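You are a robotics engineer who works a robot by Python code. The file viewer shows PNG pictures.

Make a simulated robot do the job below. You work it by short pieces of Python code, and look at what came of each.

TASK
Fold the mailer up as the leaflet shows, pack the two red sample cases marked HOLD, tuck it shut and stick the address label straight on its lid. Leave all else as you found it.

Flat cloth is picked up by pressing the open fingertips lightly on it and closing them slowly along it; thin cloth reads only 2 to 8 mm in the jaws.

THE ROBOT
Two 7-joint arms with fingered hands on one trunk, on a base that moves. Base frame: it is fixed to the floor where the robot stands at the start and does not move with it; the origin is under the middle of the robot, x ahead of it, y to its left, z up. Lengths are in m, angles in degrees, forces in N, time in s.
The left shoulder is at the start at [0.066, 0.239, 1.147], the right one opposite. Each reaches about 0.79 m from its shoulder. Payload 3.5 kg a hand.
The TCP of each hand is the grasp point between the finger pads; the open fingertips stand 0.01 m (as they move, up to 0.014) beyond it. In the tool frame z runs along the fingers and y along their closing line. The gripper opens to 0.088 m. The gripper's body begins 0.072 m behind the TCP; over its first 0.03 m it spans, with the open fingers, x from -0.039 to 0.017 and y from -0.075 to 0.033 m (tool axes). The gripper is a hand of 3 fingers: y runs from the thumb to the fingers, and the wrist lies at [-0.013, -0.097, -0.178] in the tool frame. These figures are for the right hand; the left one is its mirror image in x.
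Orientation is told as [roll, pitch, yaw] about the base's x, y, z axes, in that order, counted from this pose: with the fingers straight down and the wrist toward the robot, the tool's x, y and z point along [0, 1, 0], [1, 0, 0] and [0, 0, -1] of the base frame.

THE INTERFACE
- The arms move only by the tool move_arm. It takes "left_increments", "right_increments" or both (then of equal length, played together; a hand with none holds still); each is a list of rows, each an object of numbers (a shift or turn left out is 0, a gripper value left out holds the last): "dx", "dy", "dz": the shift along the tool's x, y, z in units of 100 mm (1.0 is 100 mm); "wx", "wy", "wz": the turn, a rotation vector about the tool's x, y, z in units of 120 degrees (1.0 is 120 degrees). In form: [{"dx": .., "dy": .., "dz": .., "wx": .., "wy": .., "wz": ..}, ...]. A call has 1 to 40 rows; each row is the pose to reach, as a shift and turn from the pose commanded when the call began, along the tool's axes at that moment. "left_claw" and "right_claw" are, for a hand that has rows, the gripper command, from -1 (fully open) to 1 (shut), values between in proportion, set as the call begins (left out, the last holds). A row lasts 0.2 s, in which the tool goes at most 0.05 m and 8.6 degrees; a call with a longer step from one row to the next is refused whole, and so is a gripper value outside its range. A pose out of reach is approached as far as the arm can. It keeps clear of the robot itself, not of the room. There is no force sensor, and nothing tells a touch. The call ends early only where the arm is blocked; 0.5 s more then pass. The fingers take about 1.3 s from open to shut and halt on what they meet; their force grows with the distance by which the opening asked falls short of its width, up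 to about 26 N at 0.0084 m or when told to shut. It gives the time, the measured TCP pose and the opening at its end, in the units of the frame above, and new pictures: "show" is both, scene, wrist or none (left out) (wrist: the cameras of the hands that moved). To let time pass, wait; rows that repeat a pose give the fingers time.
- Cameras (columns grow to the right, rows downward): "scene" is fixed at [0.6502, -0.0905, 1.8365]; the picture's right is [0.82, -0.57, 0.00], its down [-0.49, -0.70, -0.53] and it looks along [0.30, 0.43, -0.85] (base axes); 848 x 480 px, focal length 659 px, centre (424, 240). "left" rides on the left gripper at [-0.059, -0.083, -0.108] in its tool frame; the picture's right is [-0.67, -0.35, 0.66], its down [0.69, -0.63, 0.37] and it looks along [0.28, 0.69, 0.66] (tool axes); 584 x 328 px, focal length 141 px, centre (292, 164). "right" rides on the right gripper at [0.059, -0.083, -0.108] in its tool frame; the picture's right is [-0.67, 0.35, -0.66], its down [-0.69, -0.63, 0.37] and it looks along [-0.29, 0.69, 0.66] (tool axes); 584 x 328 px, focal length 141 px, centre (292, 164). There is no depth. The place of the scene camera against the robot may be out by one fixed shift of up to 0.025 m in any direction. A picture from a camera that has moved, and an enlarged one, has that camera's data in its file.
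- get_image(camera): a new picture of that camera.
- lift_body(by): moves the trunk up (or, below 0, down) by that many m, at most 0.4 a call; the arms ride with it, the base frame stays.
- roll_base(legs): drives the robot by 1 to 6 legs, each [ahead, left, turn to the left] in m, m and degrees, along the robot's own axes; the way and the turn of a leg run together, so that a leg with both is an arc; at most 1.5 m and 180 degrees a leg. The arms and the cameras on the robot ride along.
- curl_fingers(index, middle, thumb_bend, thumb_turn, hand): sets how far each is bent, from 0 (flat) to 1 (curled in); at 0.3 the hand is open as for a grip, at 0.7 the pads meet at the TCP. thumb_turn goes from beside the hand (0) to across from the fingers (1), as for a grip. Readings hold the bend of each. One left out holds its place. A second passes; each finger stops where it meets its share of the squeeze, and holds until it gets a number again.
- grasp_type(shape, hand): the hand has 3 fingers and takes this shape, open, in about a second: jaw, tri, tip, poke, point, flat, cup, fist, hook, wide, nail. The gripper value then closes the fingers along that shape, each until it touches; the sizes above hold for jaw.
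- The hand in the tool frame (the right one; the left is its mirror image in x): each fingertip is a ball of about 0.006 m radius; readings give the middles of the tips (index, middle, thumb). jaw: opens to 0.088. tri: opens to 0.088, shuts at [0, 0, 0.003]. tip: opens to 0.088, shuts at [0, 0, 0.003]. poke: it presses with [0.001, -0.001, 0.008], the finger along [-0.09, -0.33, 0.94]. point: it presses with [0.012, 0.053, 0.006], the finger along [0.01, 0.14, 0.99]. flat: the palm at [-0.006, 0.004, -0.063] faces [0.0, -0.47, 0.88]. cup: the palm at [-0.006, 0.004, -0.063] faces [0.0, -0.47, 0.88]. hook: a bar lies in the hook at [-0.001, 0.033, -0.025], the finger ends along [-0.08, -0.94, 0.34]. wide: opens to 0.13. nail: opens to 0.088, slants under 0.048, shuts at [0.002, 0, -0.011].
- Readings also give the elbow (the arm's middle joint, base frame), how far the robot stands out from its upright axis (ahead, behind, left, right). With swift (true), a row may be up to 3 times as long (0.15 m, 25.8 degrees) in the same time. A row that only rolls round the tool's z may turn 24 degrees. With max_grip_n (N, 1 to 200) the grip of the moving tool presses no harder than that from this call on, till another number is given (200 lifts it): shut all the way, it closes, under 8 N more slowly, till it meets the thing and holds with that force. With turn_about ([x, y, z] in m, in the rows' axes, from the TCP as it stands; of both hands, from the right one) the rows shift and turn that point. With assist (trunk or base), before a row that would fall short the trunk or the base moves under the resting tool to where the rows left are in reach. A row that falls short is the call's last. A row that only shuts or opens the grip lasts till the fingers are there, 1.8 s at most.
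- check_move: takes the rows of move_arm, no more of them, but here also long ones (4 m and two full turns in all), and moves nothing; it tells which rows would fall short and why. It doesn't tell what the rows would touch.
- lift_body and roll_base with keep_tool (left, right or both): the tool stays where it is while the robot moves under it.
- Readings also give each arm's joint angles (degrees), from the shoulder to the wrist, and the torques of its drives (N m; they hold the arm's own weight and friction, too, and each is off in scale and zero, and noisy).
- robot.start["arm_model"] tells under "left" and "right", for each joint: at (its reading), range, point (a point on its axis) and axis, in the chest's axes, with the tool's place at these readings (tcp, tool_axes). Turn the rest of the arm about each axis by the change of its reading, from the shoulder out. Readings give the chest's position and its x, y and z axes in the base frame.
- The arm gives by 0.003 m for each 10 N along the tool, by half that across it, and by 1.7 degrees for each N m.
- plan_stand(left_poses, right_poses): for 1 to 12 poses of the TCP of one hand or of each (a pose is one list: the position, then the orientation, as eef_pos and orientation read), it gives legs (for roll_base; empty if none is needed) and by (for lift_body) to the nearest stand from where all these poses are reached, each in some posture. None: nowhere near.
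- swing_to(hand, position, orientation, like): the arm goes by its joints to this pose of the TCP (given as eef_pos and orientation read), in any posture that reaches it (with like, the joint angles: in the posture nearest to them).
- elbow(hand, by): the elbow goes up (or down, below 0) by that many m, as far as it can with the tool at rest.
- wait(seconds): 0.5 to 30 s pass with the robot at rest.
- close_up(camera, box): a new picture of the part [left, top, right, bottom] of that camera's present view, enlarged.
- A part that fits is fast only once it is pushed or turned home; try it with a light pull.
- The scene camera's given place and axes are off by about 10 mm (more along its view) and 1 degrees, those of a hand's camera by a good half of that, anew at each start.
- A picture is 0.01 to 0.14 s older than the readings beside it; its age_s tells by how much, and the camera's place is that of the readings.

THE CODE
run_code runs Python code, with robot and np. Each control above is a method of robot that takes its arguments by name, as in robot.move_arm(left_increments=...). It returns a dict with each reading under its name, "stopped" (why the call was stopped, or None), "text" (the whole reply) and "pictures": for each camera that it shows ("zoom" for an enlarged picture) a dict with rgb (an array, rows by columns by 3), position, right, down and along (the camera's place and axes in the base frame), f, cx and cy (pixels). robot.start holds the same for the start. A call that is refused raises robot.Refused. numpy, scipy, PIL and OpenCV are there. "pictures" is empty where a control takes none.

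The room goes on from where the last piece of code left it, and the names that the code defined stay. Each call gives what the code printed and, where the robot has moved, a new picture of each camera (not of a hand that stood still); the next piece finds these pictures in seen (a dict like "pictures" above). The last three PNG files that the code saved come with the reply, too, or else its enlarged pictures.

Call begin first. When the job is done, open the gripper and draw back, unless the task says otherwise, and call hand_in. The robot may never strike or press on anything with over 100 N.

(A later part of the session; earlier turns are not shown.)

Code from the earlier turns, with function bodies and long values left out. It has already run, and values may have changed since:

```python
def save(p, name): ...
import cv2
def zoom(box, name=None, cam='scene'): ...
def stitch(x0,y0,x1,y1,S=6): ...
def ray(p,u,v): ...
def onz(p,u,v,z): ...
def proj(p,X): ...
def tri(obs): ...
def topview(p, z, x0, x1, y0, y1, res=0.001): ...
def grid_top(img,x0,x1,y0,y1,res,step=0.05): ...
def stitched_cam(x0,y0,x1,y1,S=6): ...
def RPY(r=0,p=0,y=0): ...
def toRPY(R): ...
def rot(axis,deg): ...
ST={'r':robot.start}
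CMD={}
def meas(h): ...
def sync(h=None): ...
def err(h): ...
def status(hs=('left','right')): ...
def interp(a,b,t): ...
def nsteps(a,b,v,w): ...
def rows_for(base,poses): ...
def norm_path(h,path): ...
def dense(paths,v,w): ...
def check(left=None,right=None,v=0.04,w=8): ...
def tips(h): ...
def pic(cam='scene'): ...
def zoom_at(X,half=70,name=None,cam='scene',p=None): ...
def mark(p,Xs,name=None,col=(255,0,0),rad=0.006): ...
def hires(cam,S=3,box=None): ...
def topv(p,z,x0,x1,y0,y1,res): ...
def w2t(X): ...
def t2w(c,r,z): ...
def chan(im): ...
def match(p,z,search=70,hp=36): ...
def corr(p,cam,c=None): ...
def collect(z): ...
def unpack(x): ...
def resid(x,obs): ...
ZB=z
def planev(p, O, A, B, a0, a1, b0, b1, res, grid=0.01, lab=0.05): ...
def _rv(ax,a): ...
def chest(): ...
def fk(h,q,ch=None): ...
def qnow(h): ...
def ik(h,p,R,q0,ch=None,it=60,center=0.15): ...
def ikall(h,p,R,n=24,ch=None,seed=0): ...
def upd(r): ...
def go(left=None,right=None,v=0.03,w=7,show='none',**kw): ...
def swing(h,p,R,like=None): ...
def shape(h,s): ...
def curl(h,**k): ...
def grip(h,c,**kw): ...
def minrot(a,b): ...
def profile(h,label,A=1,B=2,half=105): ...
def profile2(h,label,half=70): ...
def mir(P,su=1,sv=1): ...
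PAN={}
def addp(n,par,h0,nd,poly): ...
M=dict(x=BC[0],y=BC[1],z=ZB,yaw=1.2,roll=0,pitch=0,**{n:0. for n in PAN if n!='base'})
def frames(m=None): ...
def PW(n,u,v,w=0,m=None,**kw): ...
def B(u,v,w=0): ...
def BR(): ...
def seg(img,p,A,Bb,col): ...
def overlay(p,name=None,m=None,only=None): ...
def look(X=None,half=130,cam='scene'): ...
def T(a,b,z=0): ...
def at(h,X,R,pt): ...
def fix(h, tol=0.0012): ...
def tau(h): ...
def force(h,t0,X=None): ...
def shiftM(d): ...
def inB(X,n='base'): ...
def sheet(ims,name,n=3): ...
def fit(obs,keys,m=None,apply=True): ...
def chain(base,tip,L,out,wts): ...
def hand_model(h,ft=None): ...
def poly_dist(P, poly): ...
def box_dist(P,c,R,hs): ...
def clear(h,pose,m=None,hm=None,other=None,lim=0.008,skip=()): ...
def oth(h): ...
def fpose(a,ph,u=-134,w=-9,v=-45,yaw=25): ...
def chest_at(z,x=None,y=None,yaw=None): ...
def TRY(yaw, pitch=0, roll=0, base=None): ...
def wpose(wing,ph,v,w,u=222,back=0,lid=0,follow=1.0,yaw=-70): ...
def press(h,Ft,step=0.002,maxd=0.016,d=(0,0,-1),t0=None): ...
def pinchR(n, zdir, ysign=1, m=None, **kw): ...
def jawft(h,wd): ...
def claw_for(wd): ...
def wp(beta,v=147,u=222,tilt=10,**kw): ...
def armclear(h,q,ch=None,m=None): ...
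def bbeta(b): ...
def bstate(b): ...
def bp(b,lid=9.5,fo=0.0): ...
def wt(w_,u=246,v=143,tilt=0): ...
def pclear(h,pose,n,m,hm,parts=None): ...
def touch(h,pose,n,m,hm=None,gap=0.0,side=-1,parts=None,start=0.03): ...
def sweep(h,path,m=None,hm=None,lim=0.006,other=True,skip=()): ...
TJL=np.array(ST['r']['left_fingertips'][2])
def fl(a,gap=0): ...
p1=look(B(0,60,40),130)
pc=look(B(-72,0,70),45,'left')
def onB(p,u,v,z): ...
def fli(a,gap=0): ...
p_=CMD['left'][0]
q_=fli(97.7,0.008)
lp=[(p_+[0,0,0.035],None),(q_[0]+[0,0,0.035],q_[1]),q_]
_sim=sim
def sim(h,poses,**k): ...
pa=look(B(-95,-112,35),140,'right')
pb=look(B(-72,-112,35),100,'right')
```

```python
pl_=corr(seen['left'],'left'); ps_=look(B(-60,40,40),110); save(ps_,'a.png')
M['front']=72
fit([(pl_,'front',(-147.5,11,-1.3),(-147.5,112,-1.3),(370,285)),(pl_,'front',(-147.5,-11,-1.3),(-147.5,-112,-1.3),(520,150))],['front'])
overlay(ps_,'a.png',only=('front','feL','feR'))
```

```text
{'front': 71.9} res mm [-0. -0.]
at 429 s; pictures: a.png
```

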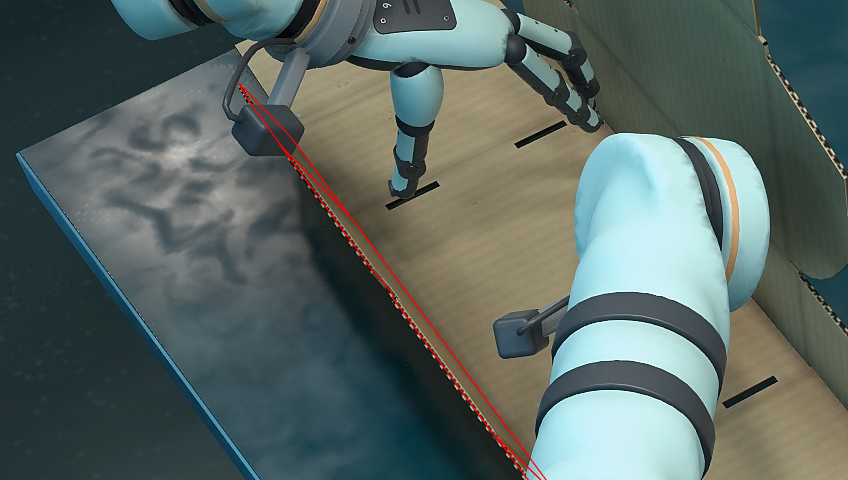

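```python
p_=CMD['left'][0]; q_=fl(72,0.008)
lp=[(p_+[0,0,0.035],None),(q_[0]+[0,0,0.045],q_[1]),q_]
print(sweep('left',lp)); sim('left',lp)
go(left=lp,v=0.015)
go(left=[fl(a) for a in (78,86,95)],v=0.006)
pa=look(B(-72,-112,35),100,'right'); overlay(pa,'a.png',dict(M,front=90),only=('front','feR','base'))
go(left=[fl(80,0.008)],v=0.006)
pb=look(B(-72,-112,35),140,'right'); overlay(pb,'b.png',dict(M,front=90),only=('front','feR','base'))
pc=look(B(-72,0,70),80,'left'); overlay(pc,'c.png',dict(M,front=90),only=('front','feR','base'))
```

```text
{}
left worst margin 21 at pose 1 [  64.   37.  -75.  123.   61. -115.  131.] end [  58.   35.  -76.  118.   51. -109.  127.]
at 440 s; pictures: scene, right, left, a.png, b.png, c.png
```

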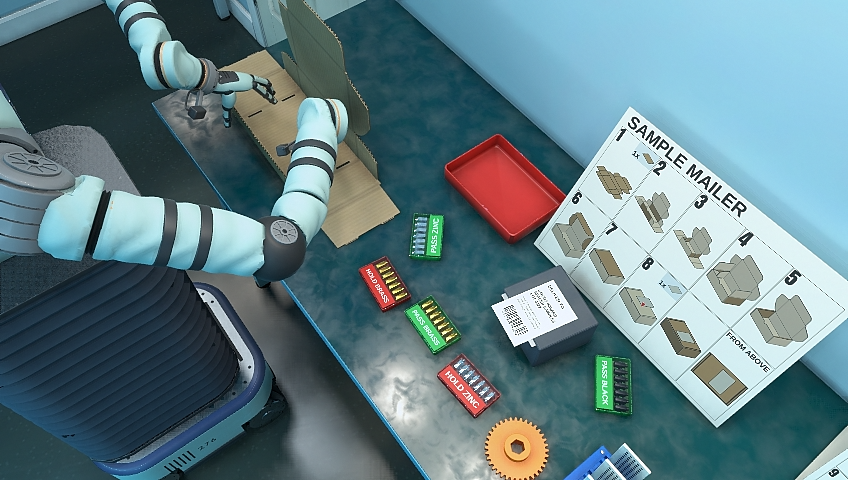

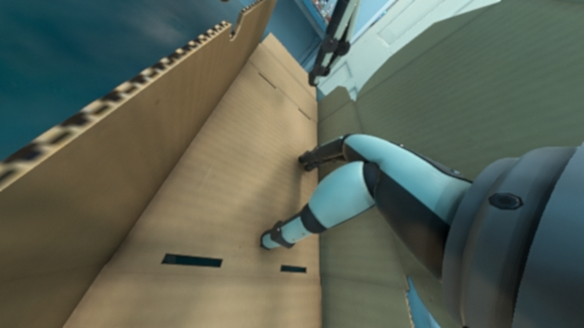

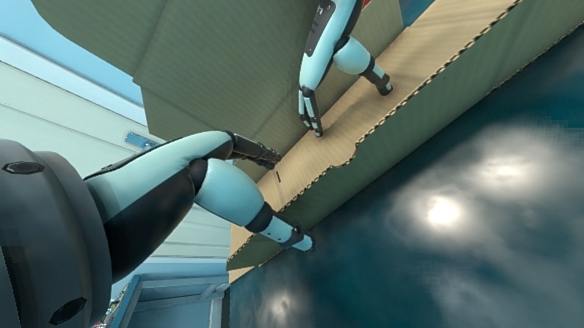

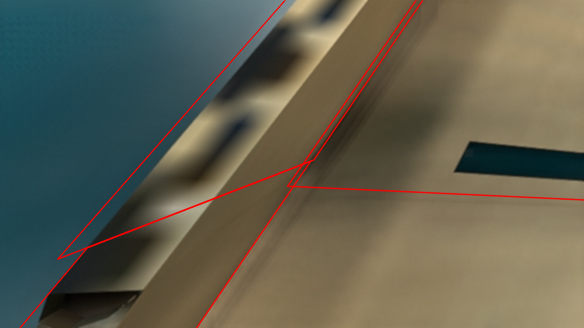

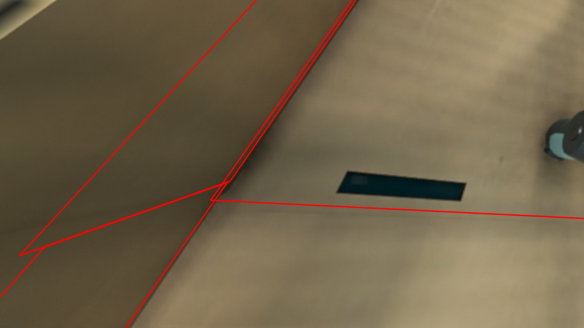

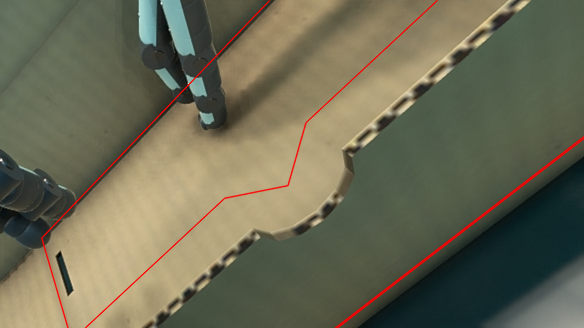

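```python
def edge_angle(p,n,a,b,lo,hi,key=None,w=-1.3,show=None):
    # find the fold angle whose projected flute edge best matches the speckled band in the picture
    key=key or n; g=cv2.cvtColor(np.ascontiguousarray(p['rgb']),cv2.COLOR_RGB2GRAY).astype(np.float32); best=[]
    for an in np.arange(lo,hi,0.25):
        R,t=frames(dict(M,**{key:an}))[n]; s=np.linspace(0,1,300)[:,None]
        X=(np.array([*a,w])*(1-s)+np.array([*b,w])*s)/1000@R.T+t; uv=(proj(p,X)-0.5).astype(np.float32)
        ok=(uv[:,0]>1)&(uv[:,1]>1)&(uv[:,0]<g.shape[1]-2)&(uv[:,1]<g.shape[0]-2)
        if ok.sum()<20: best.append((0,an)); continue
        val=cv2.remap(g,uv[ok,0][None],uv[ok,1][None],cv2.INTER_LINEAR)[0]
        best.append((np.abs(val[4:]-val[:-4]).mean(),an))
    sc_=np.array([x[0] for x in best]); an=np.array([x[1] for x in best]); m=sc_>0.7*sc_.max()
    return round(float((an[m]*sc_[m]).sum()/sc_[m].sum()),1),round(float(sc_.max()),1),round(float(np.median(sc_)),1)
def frontang(lo=60,hi=135): return edge_angle(look(B(-70,-20,70),120,'left'),'front',(-147.5,-14),(-147.5,-70),lo,hi)
print('now',frontang())
for cmd in (112,117,122):
    go(left=[fl(a) for a in np.linspace(85,cmd,4)],v=0.008); a1=frontang()
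    go(left=[fl(100),fl(86,0.008)],v=0.008); a2=frontang(); print(cmd,a1,a2)
    if a2[0]>88.5: break
M['front']=a2[0]
pb=look(B(-72,-112,35),140,'right'); overlay(pb,'b.png',only=('front','feR','base'))
```

```text
now (81.4, 42.2, 3.9)
112 (107.6, 30.5, 1.4) (81.6, 40.1, 4.0)
117 (111.0, 30.8, 1.4) (84.4, 37.9, 3.0)
122 (115.6, 33.0, 1.4) (86.9, 39.8, 3.3)
at 462 s; pictures: scene, right, left, b.png
```

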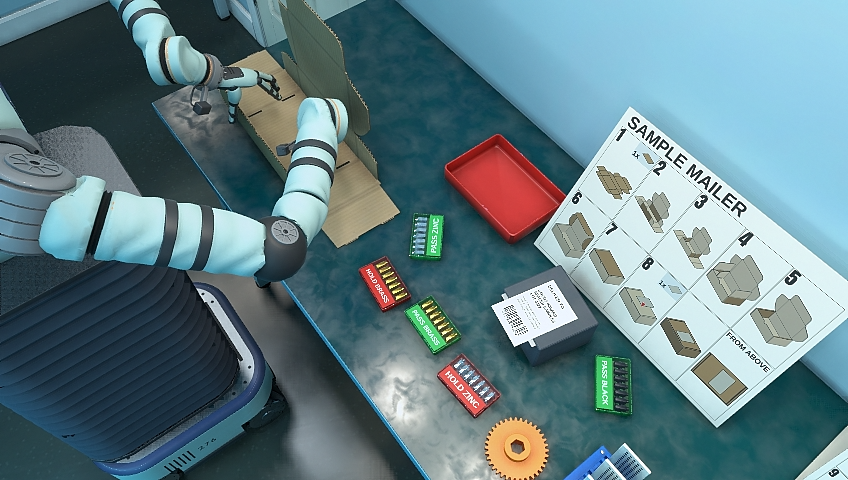

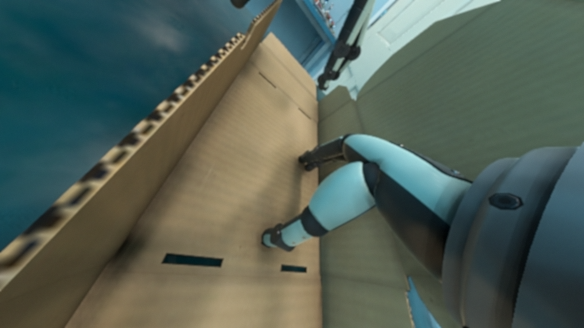

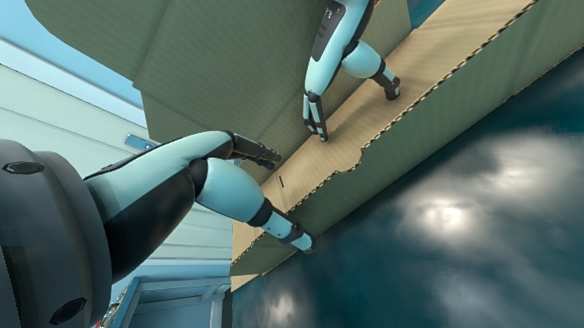

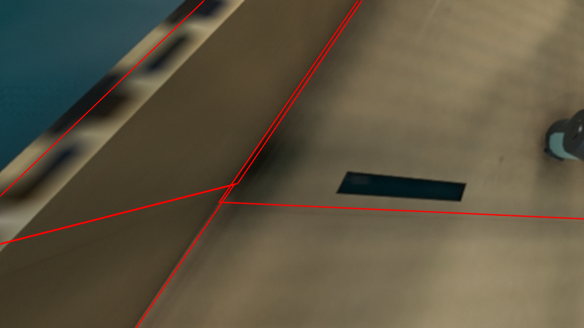

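```python
go(left=[fl(a) for a in np.linspace(88,127,5)],v=0.008); a1=frontang()
go(left=[fl(105),fl(90,0.01)],v=0.008); a2=frontang(); print(a1,a2); M['front']=a2[0]
pb=look(B(-72,-112,35),140,'right'); overlay(pb,'b.png',only=('front','feR','base'))
# plan the front-left ear with the thumb
def ear_fl(a,gap=0,d=52,s=42,yaw=-45,pit=-5):
    m=dict(M,feL=a); return touch('left',at('left',PW('feL',-74.3-s,112.7+d,-9,m=m),TRY(yaw,pit),TJL),'feL',m,gap=gap,parts=('thumb',))
def yw(a): return float(np.interp(a,[0,60,128],[-15,-45,-60]))
for a in (0,30,60,90,110,128): print(a,inB(ear_fl(a,yaw=yw(a))[0]),clear('left',ear_fl(a,yaw=yw(a)),dict(M,feL=a),other=oth('right'),lim=0.012))
```

```text
(117.6, 31.1, 1.4) (90.8, 36.6, 2.4)
0 [-40.3 152.1  46.8] {'thumb>feL': 0.1, 'thumbTip>feL': 7.3}
30 [-17.6 140.3  46.5] {'thumb>feL': 0.0, 'thumbTip>feL': 7.5}
60 [ -1.3 116.4  46.1] {'thumb>feL': 0.0, 'thumbTip>feL': 7.4}
90 [ 8.5 87.8 45.9] {'thumb>feL': 0.0, 'thumbTip>feL': 6.1}
110 [ 6.5 66.1 45.9] {'thumb>feL': 0.1, 'thumbTip>feL': 4.7}
128 [-1.4 47.6 46. ] {'thumb>feL': -0.0, 'thumbTip>feL': 3.4, 'index>other': 2.9, 'indexTip>other': 1.1, 'middle>other': 4.9, 'middleTip>other': 4.0}
at 472 s; pictures: scene, b.png
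```

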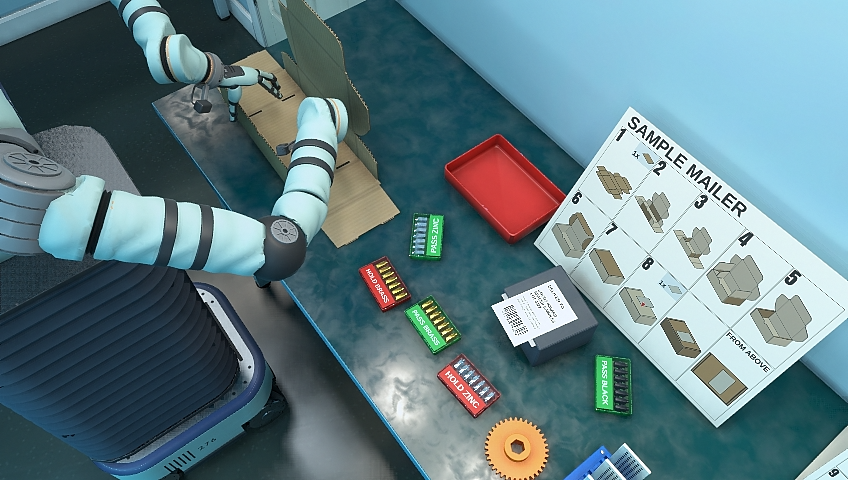

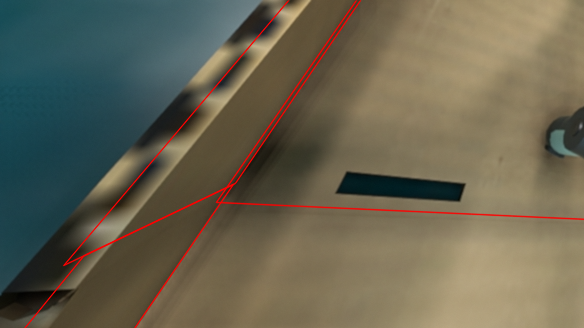

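```python
def yw(a): return float(np.interp(a,[0,60,128],[-15,-40,-42]))
EF=lambda a,gap=0: ear_fl(a,gap,d=54,s=38,yaw=yw(a),pit=-20)
for a in (0,30,60,90,110,130): print(a,inB(EF(a)[0]),clear('left',EF(a),dict(M,feL=a),other=oth('right'),lim=0.012))
p_=CMD['left'][0]; q_=EF(0,0.01)
lp=[(p_+[-0.004,0.03,0],None),q_]
print(sweep('left',lp)); sim('left',lp+[EF(a) for a in range(0,131,10)])
```

```text
0 [-36.6 154.9  55.1] {'thumb>feL': 0.0, 'thumbTip>feL': 0.6}
30 [-12.7 142.1  54.8] {'thumb>feL': 0.0, 'thumbTip>feL': 1.0}
60 [  3.8 117.5  54.5] {'thumb>feL': 0.0, 'thumbTip>feL': 1.5}
90 [14.7 92.7 54.3] {'middle>back': 10.2, 'middleTip>back': 10.5, 'middle>lid': 9.7, 'middleTip>lid': 11.2, 'thumb>feL': 0.1, 'thumbTip>feL': 2.4}
110 [14.8 74.4 54.3] {'middle>back': 10.3, 'middleTip>back': 10.6, 'middle>lid': 9.7, 'middleTip>lid': 11.3, 'thumb>feL': 0.1, 'thumbTip>feL': 2.9}
130 [ 9.2 56.8 54.4] {'thumb>feL': 0.1, 'thumbTip>feL': 3.4}
{}
left worst margin 19 at pose 1 [ 53.  60. -82. 125.  14. -71. 111.] end [ 63.  48. -82. 104.  20. -34.  77.]
at 472 s; pictures: none, as the robot has not moved
```

```python
go(left=lp,v=0.015); fix('left')
go(left=[EF(a) for a in list(range(0,121,10))+[129]],v=0.008,w=5)
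pa=look(B(-50,100,40),140,'left'); overlay(pa,'a.png',dict(M,feL=129),only=('front','feL','base'))
go(left=[EF(a) for a in (115,100,88)]+[EF(78,0.004)],v=0.008,w=5)
M['feL']=90
pb=look(B(-50,100,40),140,'left'); overlay(pb,'b.png',only=('front','feL','base'))
pc=look(B(-30,100,40),80); overlay(pc,'c.png',only=('front','feL','base'))
```

```text
at 489 s; pictures: scene, left, a.png, b.png, c.png
```

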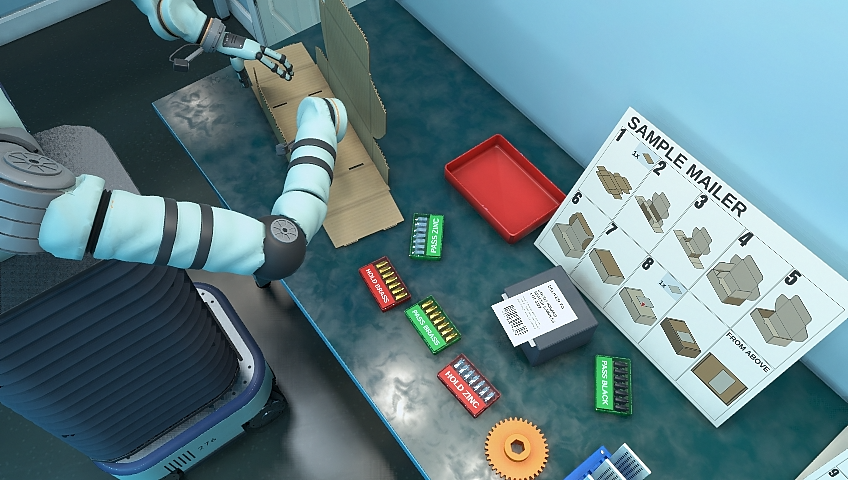

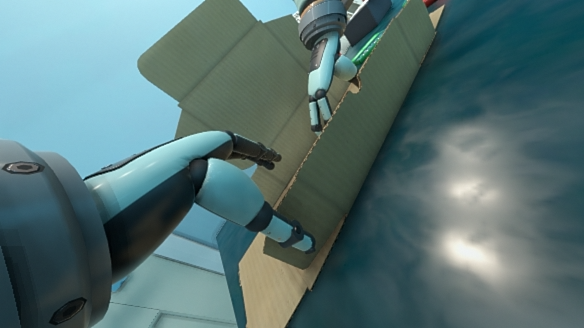

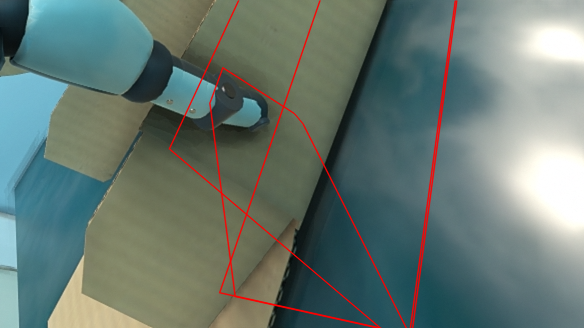

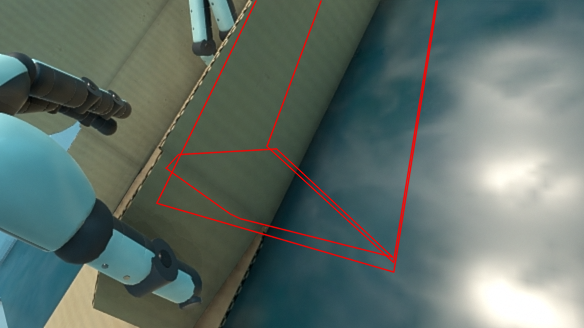

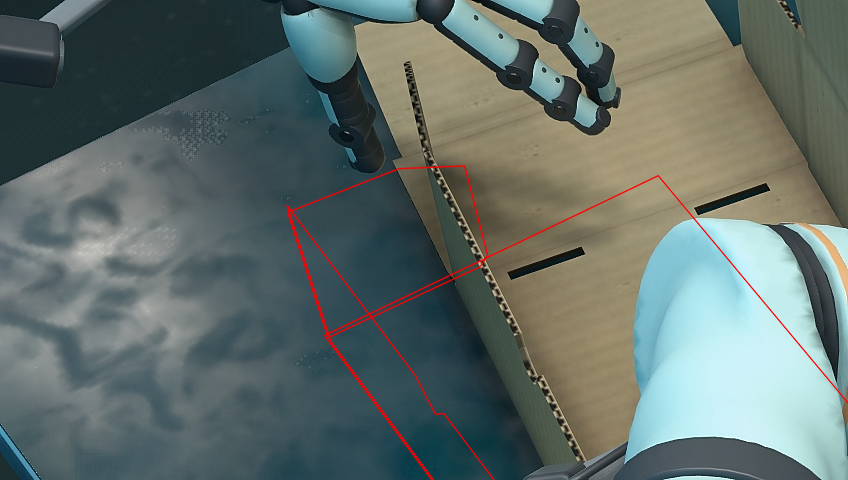

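```python
status(); print(ST['r']['right_fingertips'],ST['r']['right_joint torques'],(tips('right')[:,2]-ZB)*1000)
M['feL']=0
p1=look(B(30,0,40),150); save(p1,'a.png')
p2=corr(hires('right',2),'right'); save(p2,'b.png')
```

```text
left pos [0.9684 0.8837 0.8635] ori [-0.1, -20.0, -41.4] w 0.083 err mm [-0.1  0.4  3.4] deg [-0.1  0.1 -0. ] 
   q [71.5, 58.5, -95.4, 108.6, 3.3, -28.3, 97.7] elbow [0.753, 1.2095, 1.148]
right pos [0.9778 0.7186 0.8118] ori [-0.2, -1.2, 69.7] w 0.0779 err mm [0.4 1.7 8.1] deg [ 1.1 -0.6  0.6] 
   q [53.1, 38.1, -58.7, 83.3, 90.1, -54.7, -10.8] elbow [0.7559, 0.4146, 1.0408]
[[0.0045, 0.0501, 0.0015], [-0.0087, 0.0494, 0.0032], [0.0013, -0.0471, 0.0008]] [4.24, 6.78, 0.03, -1.06, -0.91, -2.11, 0.05] [5.6263 3.9581 4.3017]
at 491 s; pictures: a.png, b.png
```

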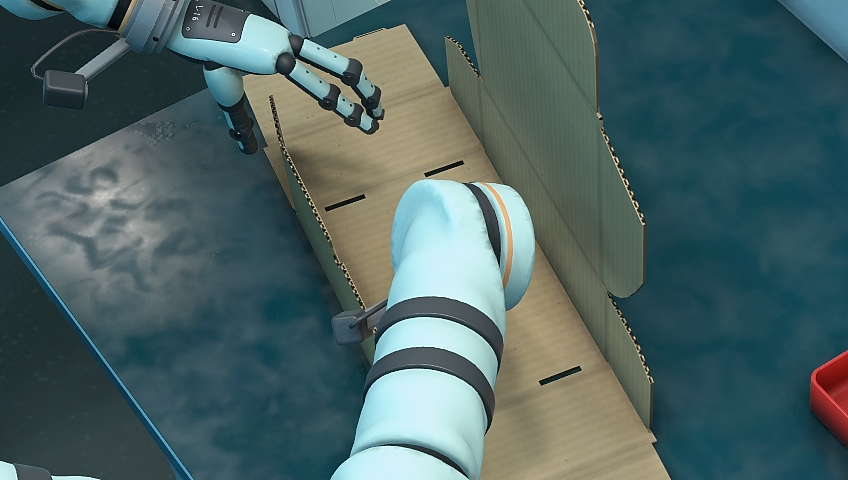

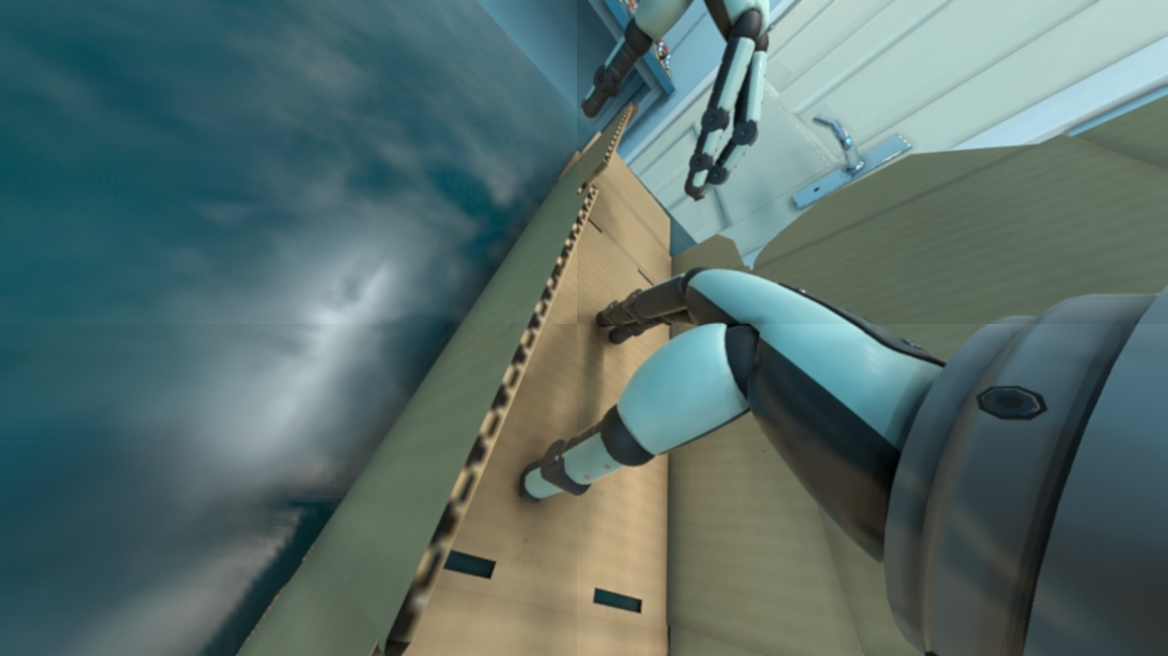

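```python
M['front']=100; M['feL']=10
fit([(p1,'base',(-39.5,109.6),(345,202.5)),(p1,'base',(39.5,109.6),(444,168.5)),(p1,'base',(39.5,-109.6),(560,376)),(p1,'inL',(68.5,267.7),(405,24)),(p1,'beR',(129.5,-183,-1.3),(652,380)),(p1,'beL',(129.5,183,-1.3),(447,38)),(p1,'lid',(292,-105,-1.3),(598,115)),(p1,'wingR',(263,-169,-1.3),(644,222)),
(p1,'feL',(-129.5,183,-1.3),(271,96)),(p1,'front',(-147.5,-11,-1.3),(339,263)),(p1,'front',(-147.5,11,-1.3),(-147.5,112,-1.3),(305,188))],['x','y','yaw','back','lid','front','feL'])
overlay(p1,'a.png'); overlay(p2,'b.png')
pa=look(B(-70,160,10),60,'left'); save(pa,'c.png')
```

```text
{'x': 0.9946, 'y': 0.7508, 'yaw': -9.6, 'back': 86.4, 'lid': 0.7, 'front': 92.1, 'feL': 10.6} res mm [-0.4  0.   0.1 -0.4  0.3 -1.  -0.2  1.3  0.2  0.9 -0.4 -2.2  0.8  1.9 -0.1  0.7 -0.2 -1.2  1.  -0.6  1.1]
at 491 s; pictures: a.png, b.png, c.png
```

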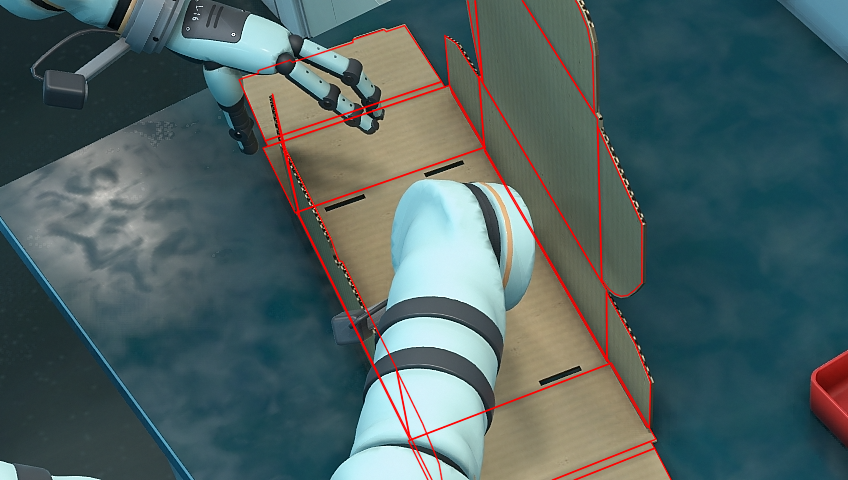

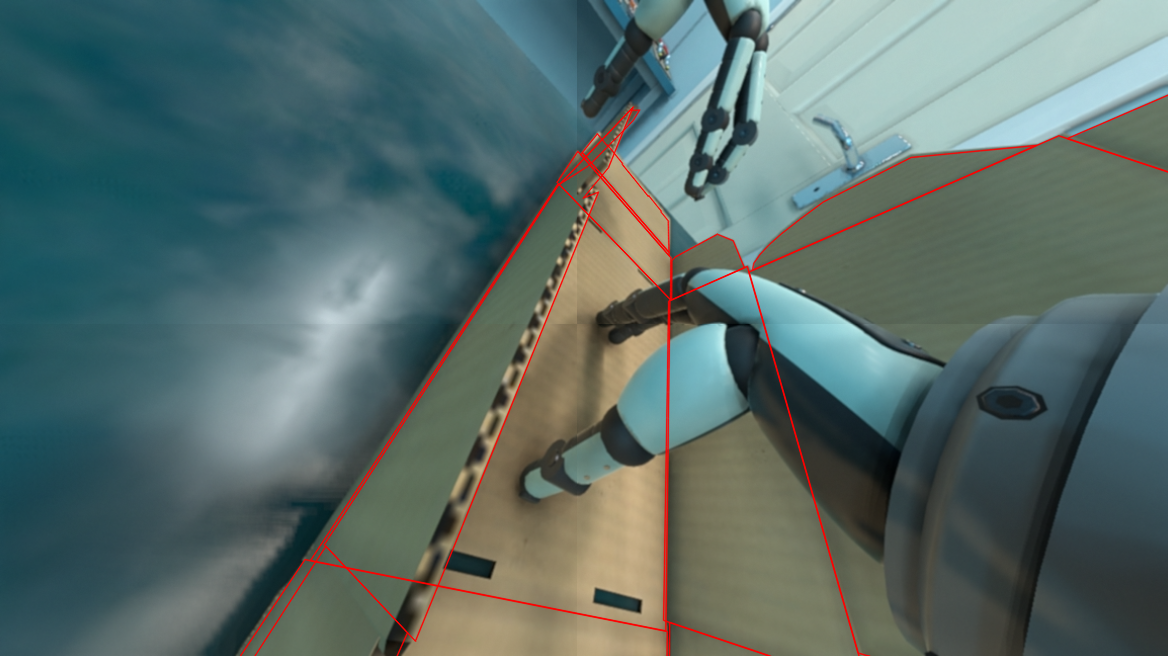

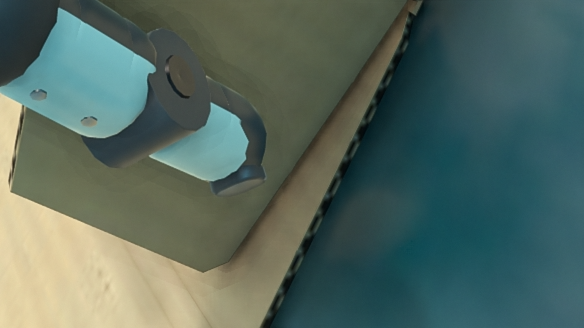

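```python
def carry(h,Mt,n=6,lift=0.0):
    # poses that move the box rigidly from M to Mt with the hand
    p,R=CMD[h]; out=[]; R0b,t0=frames()['base']
    for s in np.linspace(0,1,n+1)[1:]:
        m=dict(M,**{k:M[k]+(Mt[k]-M[k])*s for k in Mt}); R1,t1=frames(m)['base']; D=R1@R0b.T
        out.append((t1+D@(p-t0)+[0,0,lift],D@R))
    return out
go(left=[(CMD['left'][0]+[-0.008,0.004,0],None),(CMD['left'][0]+[-0.01,0.03,0.08],None),([0.93,1.08,0.98],TRY(-50))],v=0.02)
go(right=[(CMD['right'][0]+[0,0,0.018],None)],v=0.005)
PF=(PW('front',-112,-25,-1.3),pinchR('front',(1,0)))
rp=[(CMD['right'][0]+[0,0,0.085],None),(PF[0]+[0,0,0.07],PF[1])]
print(sweep('right',rp)); go(right=rp,v=0.02); grip('right',claw_for(0.035)); fix('right')
print(sweep('right',[PF],lim=0.01)); go(right=PF,v=0.012)
grip('right',1.0,max_grip_n=15)
Mt=dict(x=0.96,y=0.803,yaw=1.2); cp=carry('right',Mt,lift=0.001); sim('right',cp)
go(right=cp,v=0.006,w=2); M.update(Mt); status(['right'])
grip('right',claw_for(0.035))
p1=look(B(30,0,40),170); overlay(p1,'a.png'); save(p1,'b.png')
```

```text
{}
{}
right worst margin 34 at pose 5 [  54.   26.  -69.  110.   57. -113.  122.] end [  54.   26.  -69.  110.   57. -113.  122.]
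right pos [0.8853 0.7742 0.844 ] ori [0.2, 2.0, 1.0] w 0.0002 err mm [-1.8 -2.3  0.4] deg [ 0.2 -0.1 -0.2] 
   q [58.3, 27.9, -73.5, 111.0, 58.5, -111.8, 126.0] elbow [0.7766, 0.4706, 1.0322]
at 511 s; pictures: scene, right, left, a.png, b.png
```

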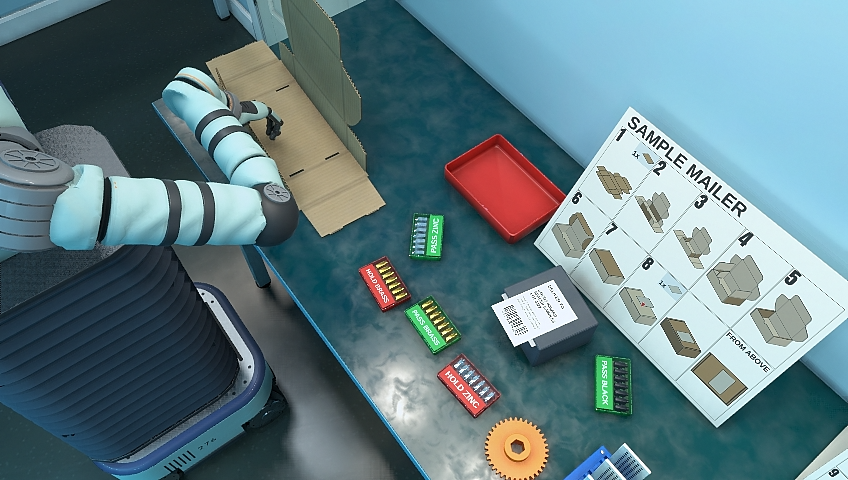

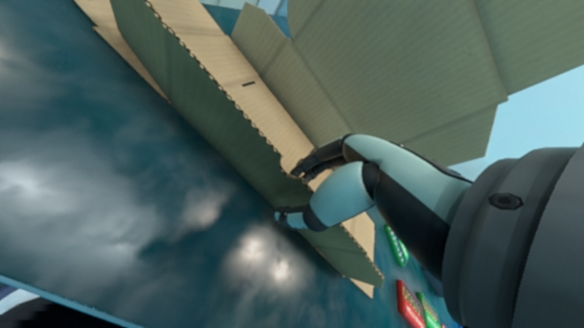

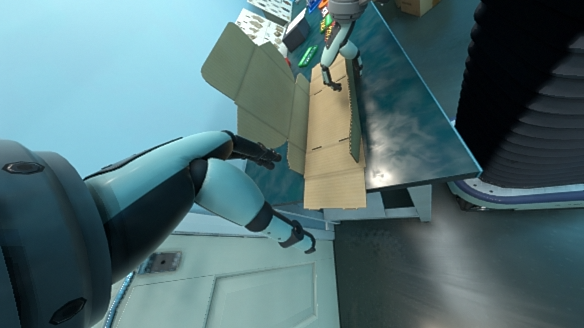

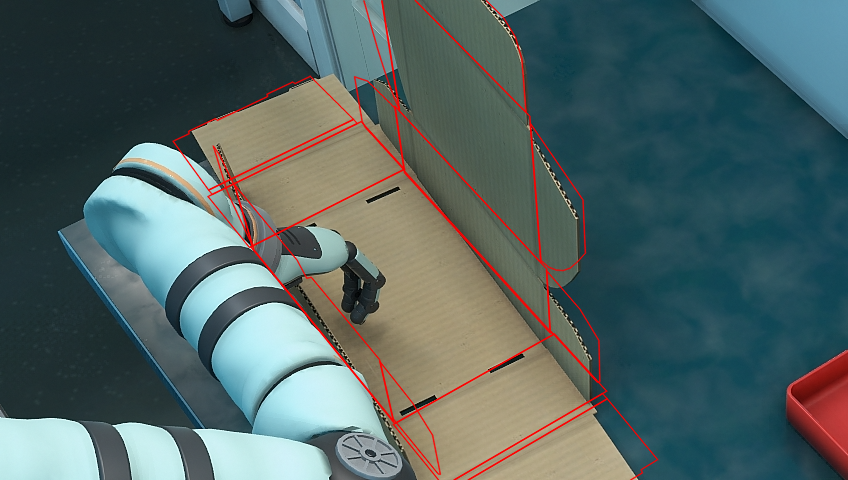

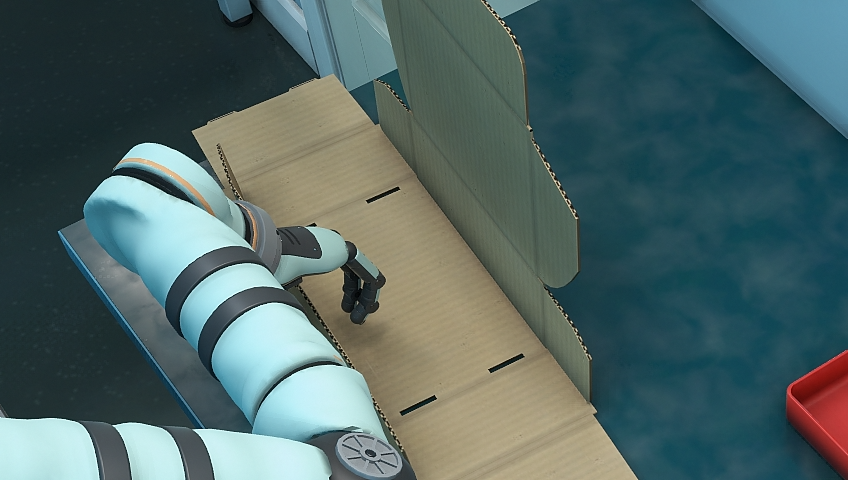

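```python
fit([(p1,'base',(39.5,109.6),(383,195)),(p1,'base',(-39.5,-109.6),(418.5,405)),(p1,'base',(39.5,-109.6),(506,363.5)),(p1,'inL',(68.5,267.7),(333,74)),(p1,'inL',(-68.5,267.7),(192,130)),(p1,'beR',(129.5,-183,-1.3),(591,356)),(p1,'beL',(129.5,183,-1.3),(376,80)),(p1,'lid',(292,-105,-1.3),(528,127)),(p1,'wingR',(263,-169,-1.3),(578,217)),
(p1,'feL',(-129.5,183,-1.3),(218,144)),(p1,'front',(-147.5,-11,-1.3),(-147.5,-112,-1.3),(330,336))],['x','y','yaw','back','lid','front','feL'])
HR4=(B(10,-52,14),TRY(70))
rp=[(CMD['right'][0]+[0,0,0.06],None),(B(0,-52,100),TRY(50))]
print(sweep('right',rp)); go(right=rp,v=0.02); shape('right','jaw')
print(sweep('right',[(B(10,-52,60),TRY(70)),HR4])); go(right=[(B(10,-52,60),TRY(70)),HR4],v=0.02); fix('right'); press('right',11,maxd=0.02)
def yw(a): return float(np.interp(a,[0,60,128],[-15,-40,-45]))
EF=lambda a,gap=0: ear_fl(a,gap,d=56,s=13,yaw=yw(a),pit=-27)
for a in (0,30,60,90,110,130): print(a,inB(EF(a)[0]),clear('left',EF(a),dict(M,feL=a),other=oth('right'),lim=0.01))
q_=EF(10,0.012); lp=[(q_[0]+[-0.01,0.02,0.09],q_[1]),q_]
print(sweep('left',lp)); sim('left',lp+[EF(a) for a in range(10,131,10)])
```

```text
{'x': 0.9577, 'y': 0.7984, 'yaw': -3.2, 'back': 85.0, 'lid': 2.0, 'front': 85.2, 'feL': 11.1} res mm [-0.  -0.8 -0.6 -0.4  0.3 -1.3  0.4  0.6 -0.1  2.2  0.3  1.2 -0.5 -2.2  1.2  1.9 -0.6 -0.  -0.4 -1.2  0.1]
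{'thumb>front': (5.2, 0)}
{'indexTip>base': (5.9, 1), 'middleTip>base': (4.1, 1), 'thumbTip>base': (5.7, 1)}
right pressed 14.0 F [-1.5  0.  13.6] err [-3.4  0.2  5.9] tips [[19.1, -3.3, 5.1], [31.5, -8.1, 3.9], [-10.7, -100.1, 3.9]]
0 [-40.6 157.6  34.8] {'thumb>feL': 0.0, 'thumbTip>feL': 0.2, 'thumbTip>outL': 7.7, 'thumbTip>table': 9.5}
30 [-15.3 144.8  37.3] {'thumb>feL': 0.0, 'thumbTip>feL': 0.1, 'thumbTip>outL': 7.7}
60 [  2.4 119.2  39.2] {'thumb>feL': 0.0, 'thumbTip>feL': 0.0, 'thumbTip>outL': 9.7}
90 [12.3 91.6 40.1] {'thumb>feL': -0.0, 'thumbTip>feL': 0.1}
110 [11.1 72.  40.1] {'thumb>feL': -0.0, 'thumbTip>feL': 0.5}
130 [ 4.6 54.5 39.6] {'thumb>feL': 0.1, 'thumbTip>feL': 2.0}
{}
left worst margin 5 at pose 0 [ 120.   83. -142.  114.  -14.   11.  101.] end [ 59.  53. -84. 102. -13. -18.  94.]
at 521 s; pictures: scene, right
```

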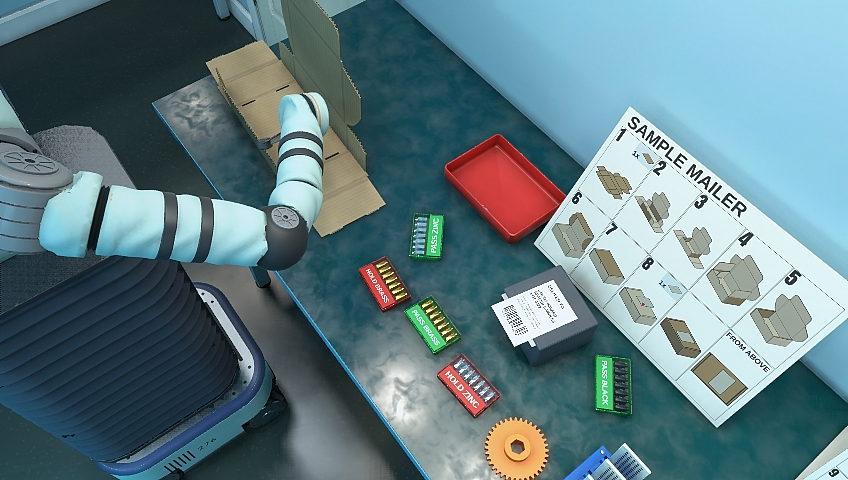

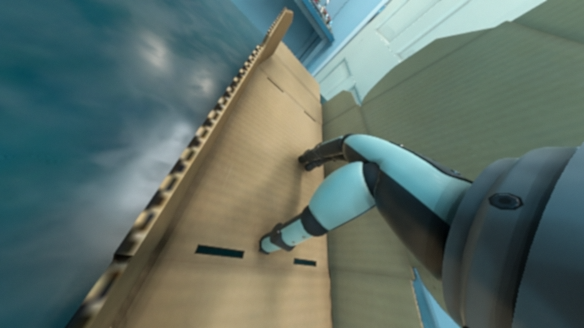

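```python
status(['left'])
upd(robot.elbow(hand='left',by=-0.12)); status(['left'])
def EF(a,gap=0):
    m=dict(M,feL=a); X=PW('feL',-74.3-13,112.7+55,-9,m=m); X[2]=ZB+0.0115
    return touch('left',at('left',X,TRY(yw(a),-30),TJL),'feL',m,gap=gap,parts=('thumb',))
q_=EF(11,0.012); lp=[(q_[0]+[-0.01,0.02,0.09],q_[1]),q_]
sim('left',lp+[EF(a) for a in range(10,131,10)]); print(check(left=lp+[EF(a) for a in range(10,131,10)])[:300])
print(sweep('left',lp))
```

```text
left pos [0.9319 1.0782 0.9834] ori [-0.1, -0.4, -59.4] w 0.083 err mm [ 1.9 -1.8  3.4] deg [-0.4 -0.1  0.2] 
   q [125.3, 78.1, -147.9, 105.3, -18.4, 29.7, 92.6] elbow [0.6793, 1.2351, 1.3426]
left pos [0.9315 1.0778 0.9825] ori [-0.2, -0.4, -59.4] w 0.083 err mm [ 1.5 -2.2  2.5] deg [-0.4 -0.   0.2] 
   q [63.4, 87.9, -65.5, 106.4, -78.7, 53.1, 128.1] elbow [0.639, 1.2934, 1.2238]
left worst margin -26 at pose 0 [   2.   24.   -5.  131. -164.   64.  162.] end [  16.   15.  -14.   99. -141.   54.  128.]
every row is in reach
left fingertips at the last pose, as now bent (base frame): [[0.99, 0.818, 0.868], [1.002, 0.827, 0.867], [0.935, 0.886, 0.819]]
{}
at 524 s; pictures: scene
```

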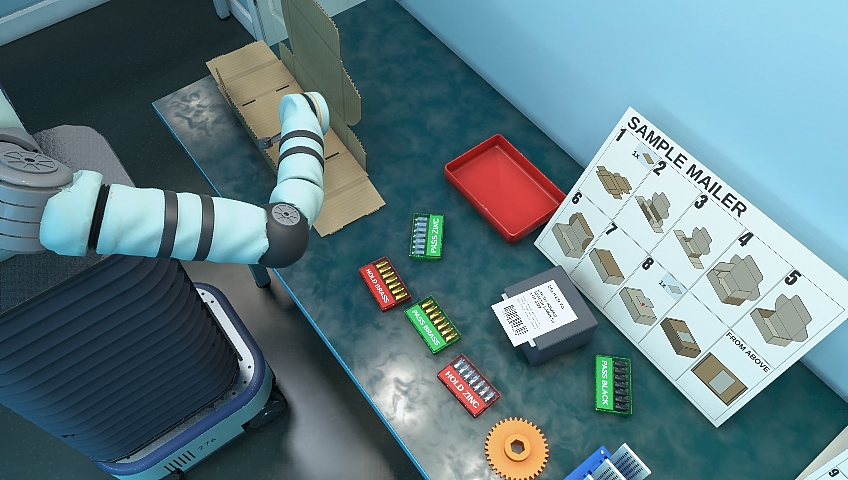

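```python
go(left=([0.90,1.22,1.0],TRY(-40)))
sols=ikall('left',[0.90,1.22,0.98],TRY(-40)); print([(np.round(s[0]),round(s[1])) for s in sols])
like=ik('left',np.array([0.90,1.22,0.98]),TRY(-40),[50,65,-40,110,85,-70,50])[0]; print(np.round(like))
swing('left',[0.90,1.22,0.98],TRY(-40),like); status(['left'])
sim('left',lp+[EF(a) for a in range(10,131,10)]); print(check(left=lp+[EF(a) for a in range(10,131,10)])[:300]); print(sweep('left',lp))
```

```text
[(array([  11.,   78.,    1.,   97., -102.,   78.,  121.]), 47), (array([  15.,   59.,   16.,   98.,  116., -105.,   -3.]), 46), (array([ 77., 103., -93., 100., -55.,  45., 112.]), 44), (array([ 100.,   14.,  119.,   99.,  -17., -133.,  -87.]), 28), (array([ 41., 102., -53.,  99., 143., -49., -38.]), 21), (array([-47., 129.,  16.,  93., -13.,  39.,  86.]), 18)]
[ 11.  80.  -1.  97. 124. -76. -16.]
Traceback (most recent call last):
  File "code78", line 5, in <module>
    swing('left',[0.90,1.22,0.98],TRY(-40),like); status(['left'])
    ~~~~~^^^^^^^^^^^^^^^^^^^^^^^^^^^^^^^^^^^^^^^
  File "code14", line 29, in swing
    r=upd(robot.swing_to(hand=h,position=[float(a) for a in p],orientation=[float(a) for a in toRPY(R)],like=[float(a) for a in like]))
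          ~~~~~~~~~~~~~~^^^^^^^^^^^^^^^^^^^^^^^^^^^^^^^^^^^^^^^^^^^^^^^^^^^^^^^^^^^^^^^^^^^^^^^^^^^^^^^^^^^^^^^^^^^^^^^^^^^^^^^^^^^^^^
Refused: it found no way there; nothing moved
at 529 s; pictures: scene, left
```

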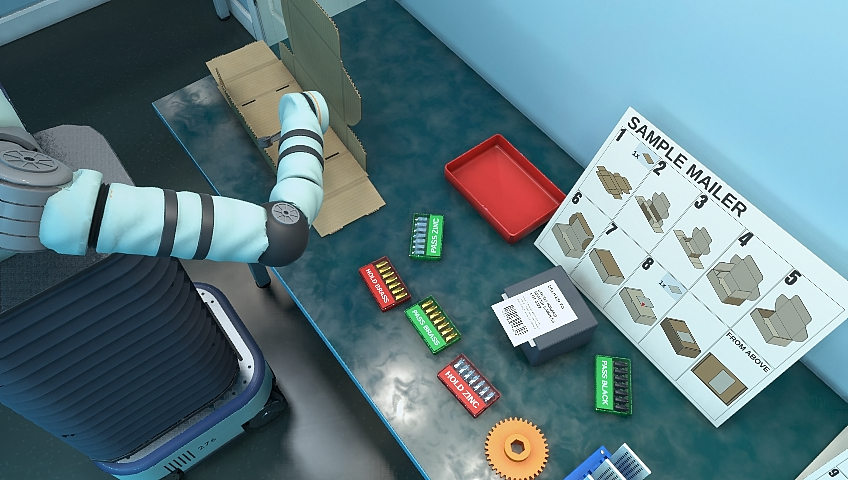

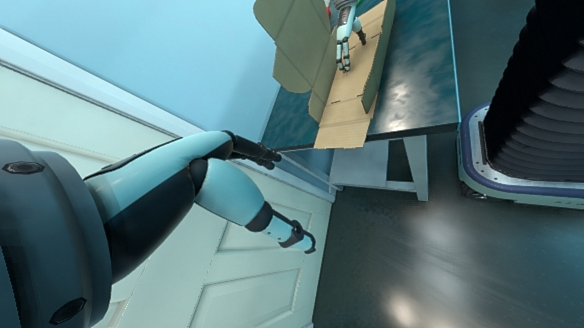

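```python
status(['left'])
def reposture(h,cands,seed=(55,60,-50,105,70,-75,70)):
    for p,R in cands:
        q,e,mg,_=ik(h,np.array(p,float),R,seed,center=0.0)
        if e>1e-3 or q[5]>0: continue
        try: swing(h,p,R,q); print('ok',p,np.round(q)); return True
        except robot.Refused as ex: print('refused',p,np.round(q))
    return False
reposture('left',[([0.88,1.15,0.98],TRY(0)),([0.88,1.15,1.05],TRY(0)),([0.88,1.15,0.95],TRY(0,-20)),([0.85,1.15,0.93],TRY(20)),([0.88,1.12,0.93],TRY(-20)),([0.9,1.2,1.1],TRY(0))]); status(['left'])
```

```text
left pos [0.8999 1.2159 1.0034] ori [-0.2, -0.2, -43.4] w 0.083 err mm [-0.1 -4.1  3.4] deg [-0.3 -0.  -0.2] 
   q [53.1, 105.4, -63.0, 101.4, -60.6, 50.7, 116.0] elbow [0.5603, 1.3051, 1.2689]
ok [0.88, 1.15, 0.98] [ 31. 103. -39. 128.  75. -50.  66.]
left pos [0.8804 1.1495 0.9804] ori [-0.1, 0.0, -3.0] w 0.0831 err mm [ 0.4 -0.5  0.4] deg [-0.1  0.   0.2] 
   q [33.2, 104.9, -41.7, 129.1, 74.3, -49.3, 67.2] elbow [0.5544, 1.3099, 1.2561]
at 534 s; pictures: scene, left
```

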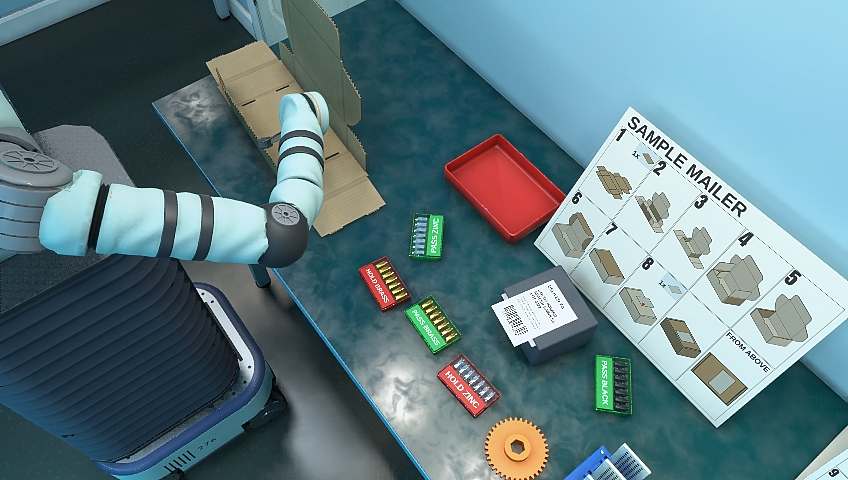

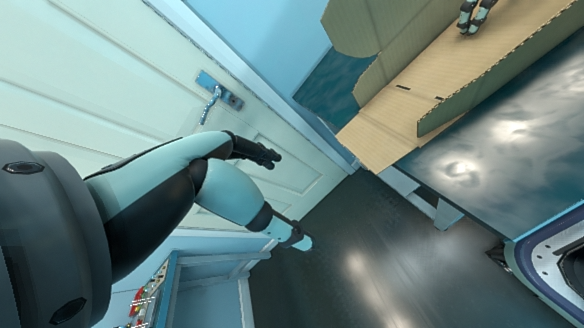

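```python
upd(robot.elbow(hand='left',by=-0.2)); status(['left'])
sim('left',lp+[EF(a) for a in range(10,131,10)]); print(sweep('left',lp))
go(left=lp[:1],v=0.025); fix('left'); go(left=lp[1:],v=0.015); status(['left'])
def thumb_defl(h,ref): return np.round((np.array(ST['r'][h+'_fingertips'][2])-ref)*1000,1)
ref=np.array(ST['r']['left_fingertips'][2]); t0L=tau('left')
for a in (15,22,30,38,46):
    go(left=EF(a),v=0.006,w=4); d=thumb_defl('left',ref); print(a,d,np.round(force('left',t0L),1))
    if np.linalg.norm(d)>5.5: break
pa=look(B(-50,140,20),140,'left'); overlay(pa,'a.png',dict(M,feL=a),only=('front','feL','base'))
pc=look(B(-30,120,40),80); overlay(pc,'c.png',dict(M,feL=a),only=('front','feL','base'))
```

```text
left pos [0.8789 1.15   0.9801] ori [-0.1, 0.0, -3.0] w 0.0831 err mm [-1.1  0.   0.1] deg [-0.1  0.   0.2] 
   q [6.9, 63.0, 8.9, 127.4, 84.6, -97.1, 57.5] elbow [0.5454, 1.2877, 1.0535]
left worst margin 10 at pose 0 [  5.  44.  -1. 134.  57. -78.  42.] end [ 28.  39. -42. 100.  56. -27.   1.]
{}
left pos [0.9229 0.955  0.8404] ori [-0.5, -30.0, -22.5] w 0.0831 err mm [ 0.3 -1.8 -1.4] deg [-0.4  0.2  0. ] 
   q [0.3, 26.9, -17.0, 117.3, 29.7, -41.1, 16.6] elbow [0.5062, 1.1466, 0.9117]
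15 [0. 0. 0.] [-1.2  0.3  0.3]
22 [ 0.9 -1.5  0.2] [-0.2 -0.7 -0.5]
30 [ 0.7  0.1 -0.3] [-1.7 -0.5 -1.4]
38 [ 0.7  0.1 -0.3] [-4.6  0.6  0.7]
46 [ 2.8 -4.9 -3.9] [-2.6 -0.8 -0.8]
at 552 s; pictures: scene, left, a.png, c.png
```

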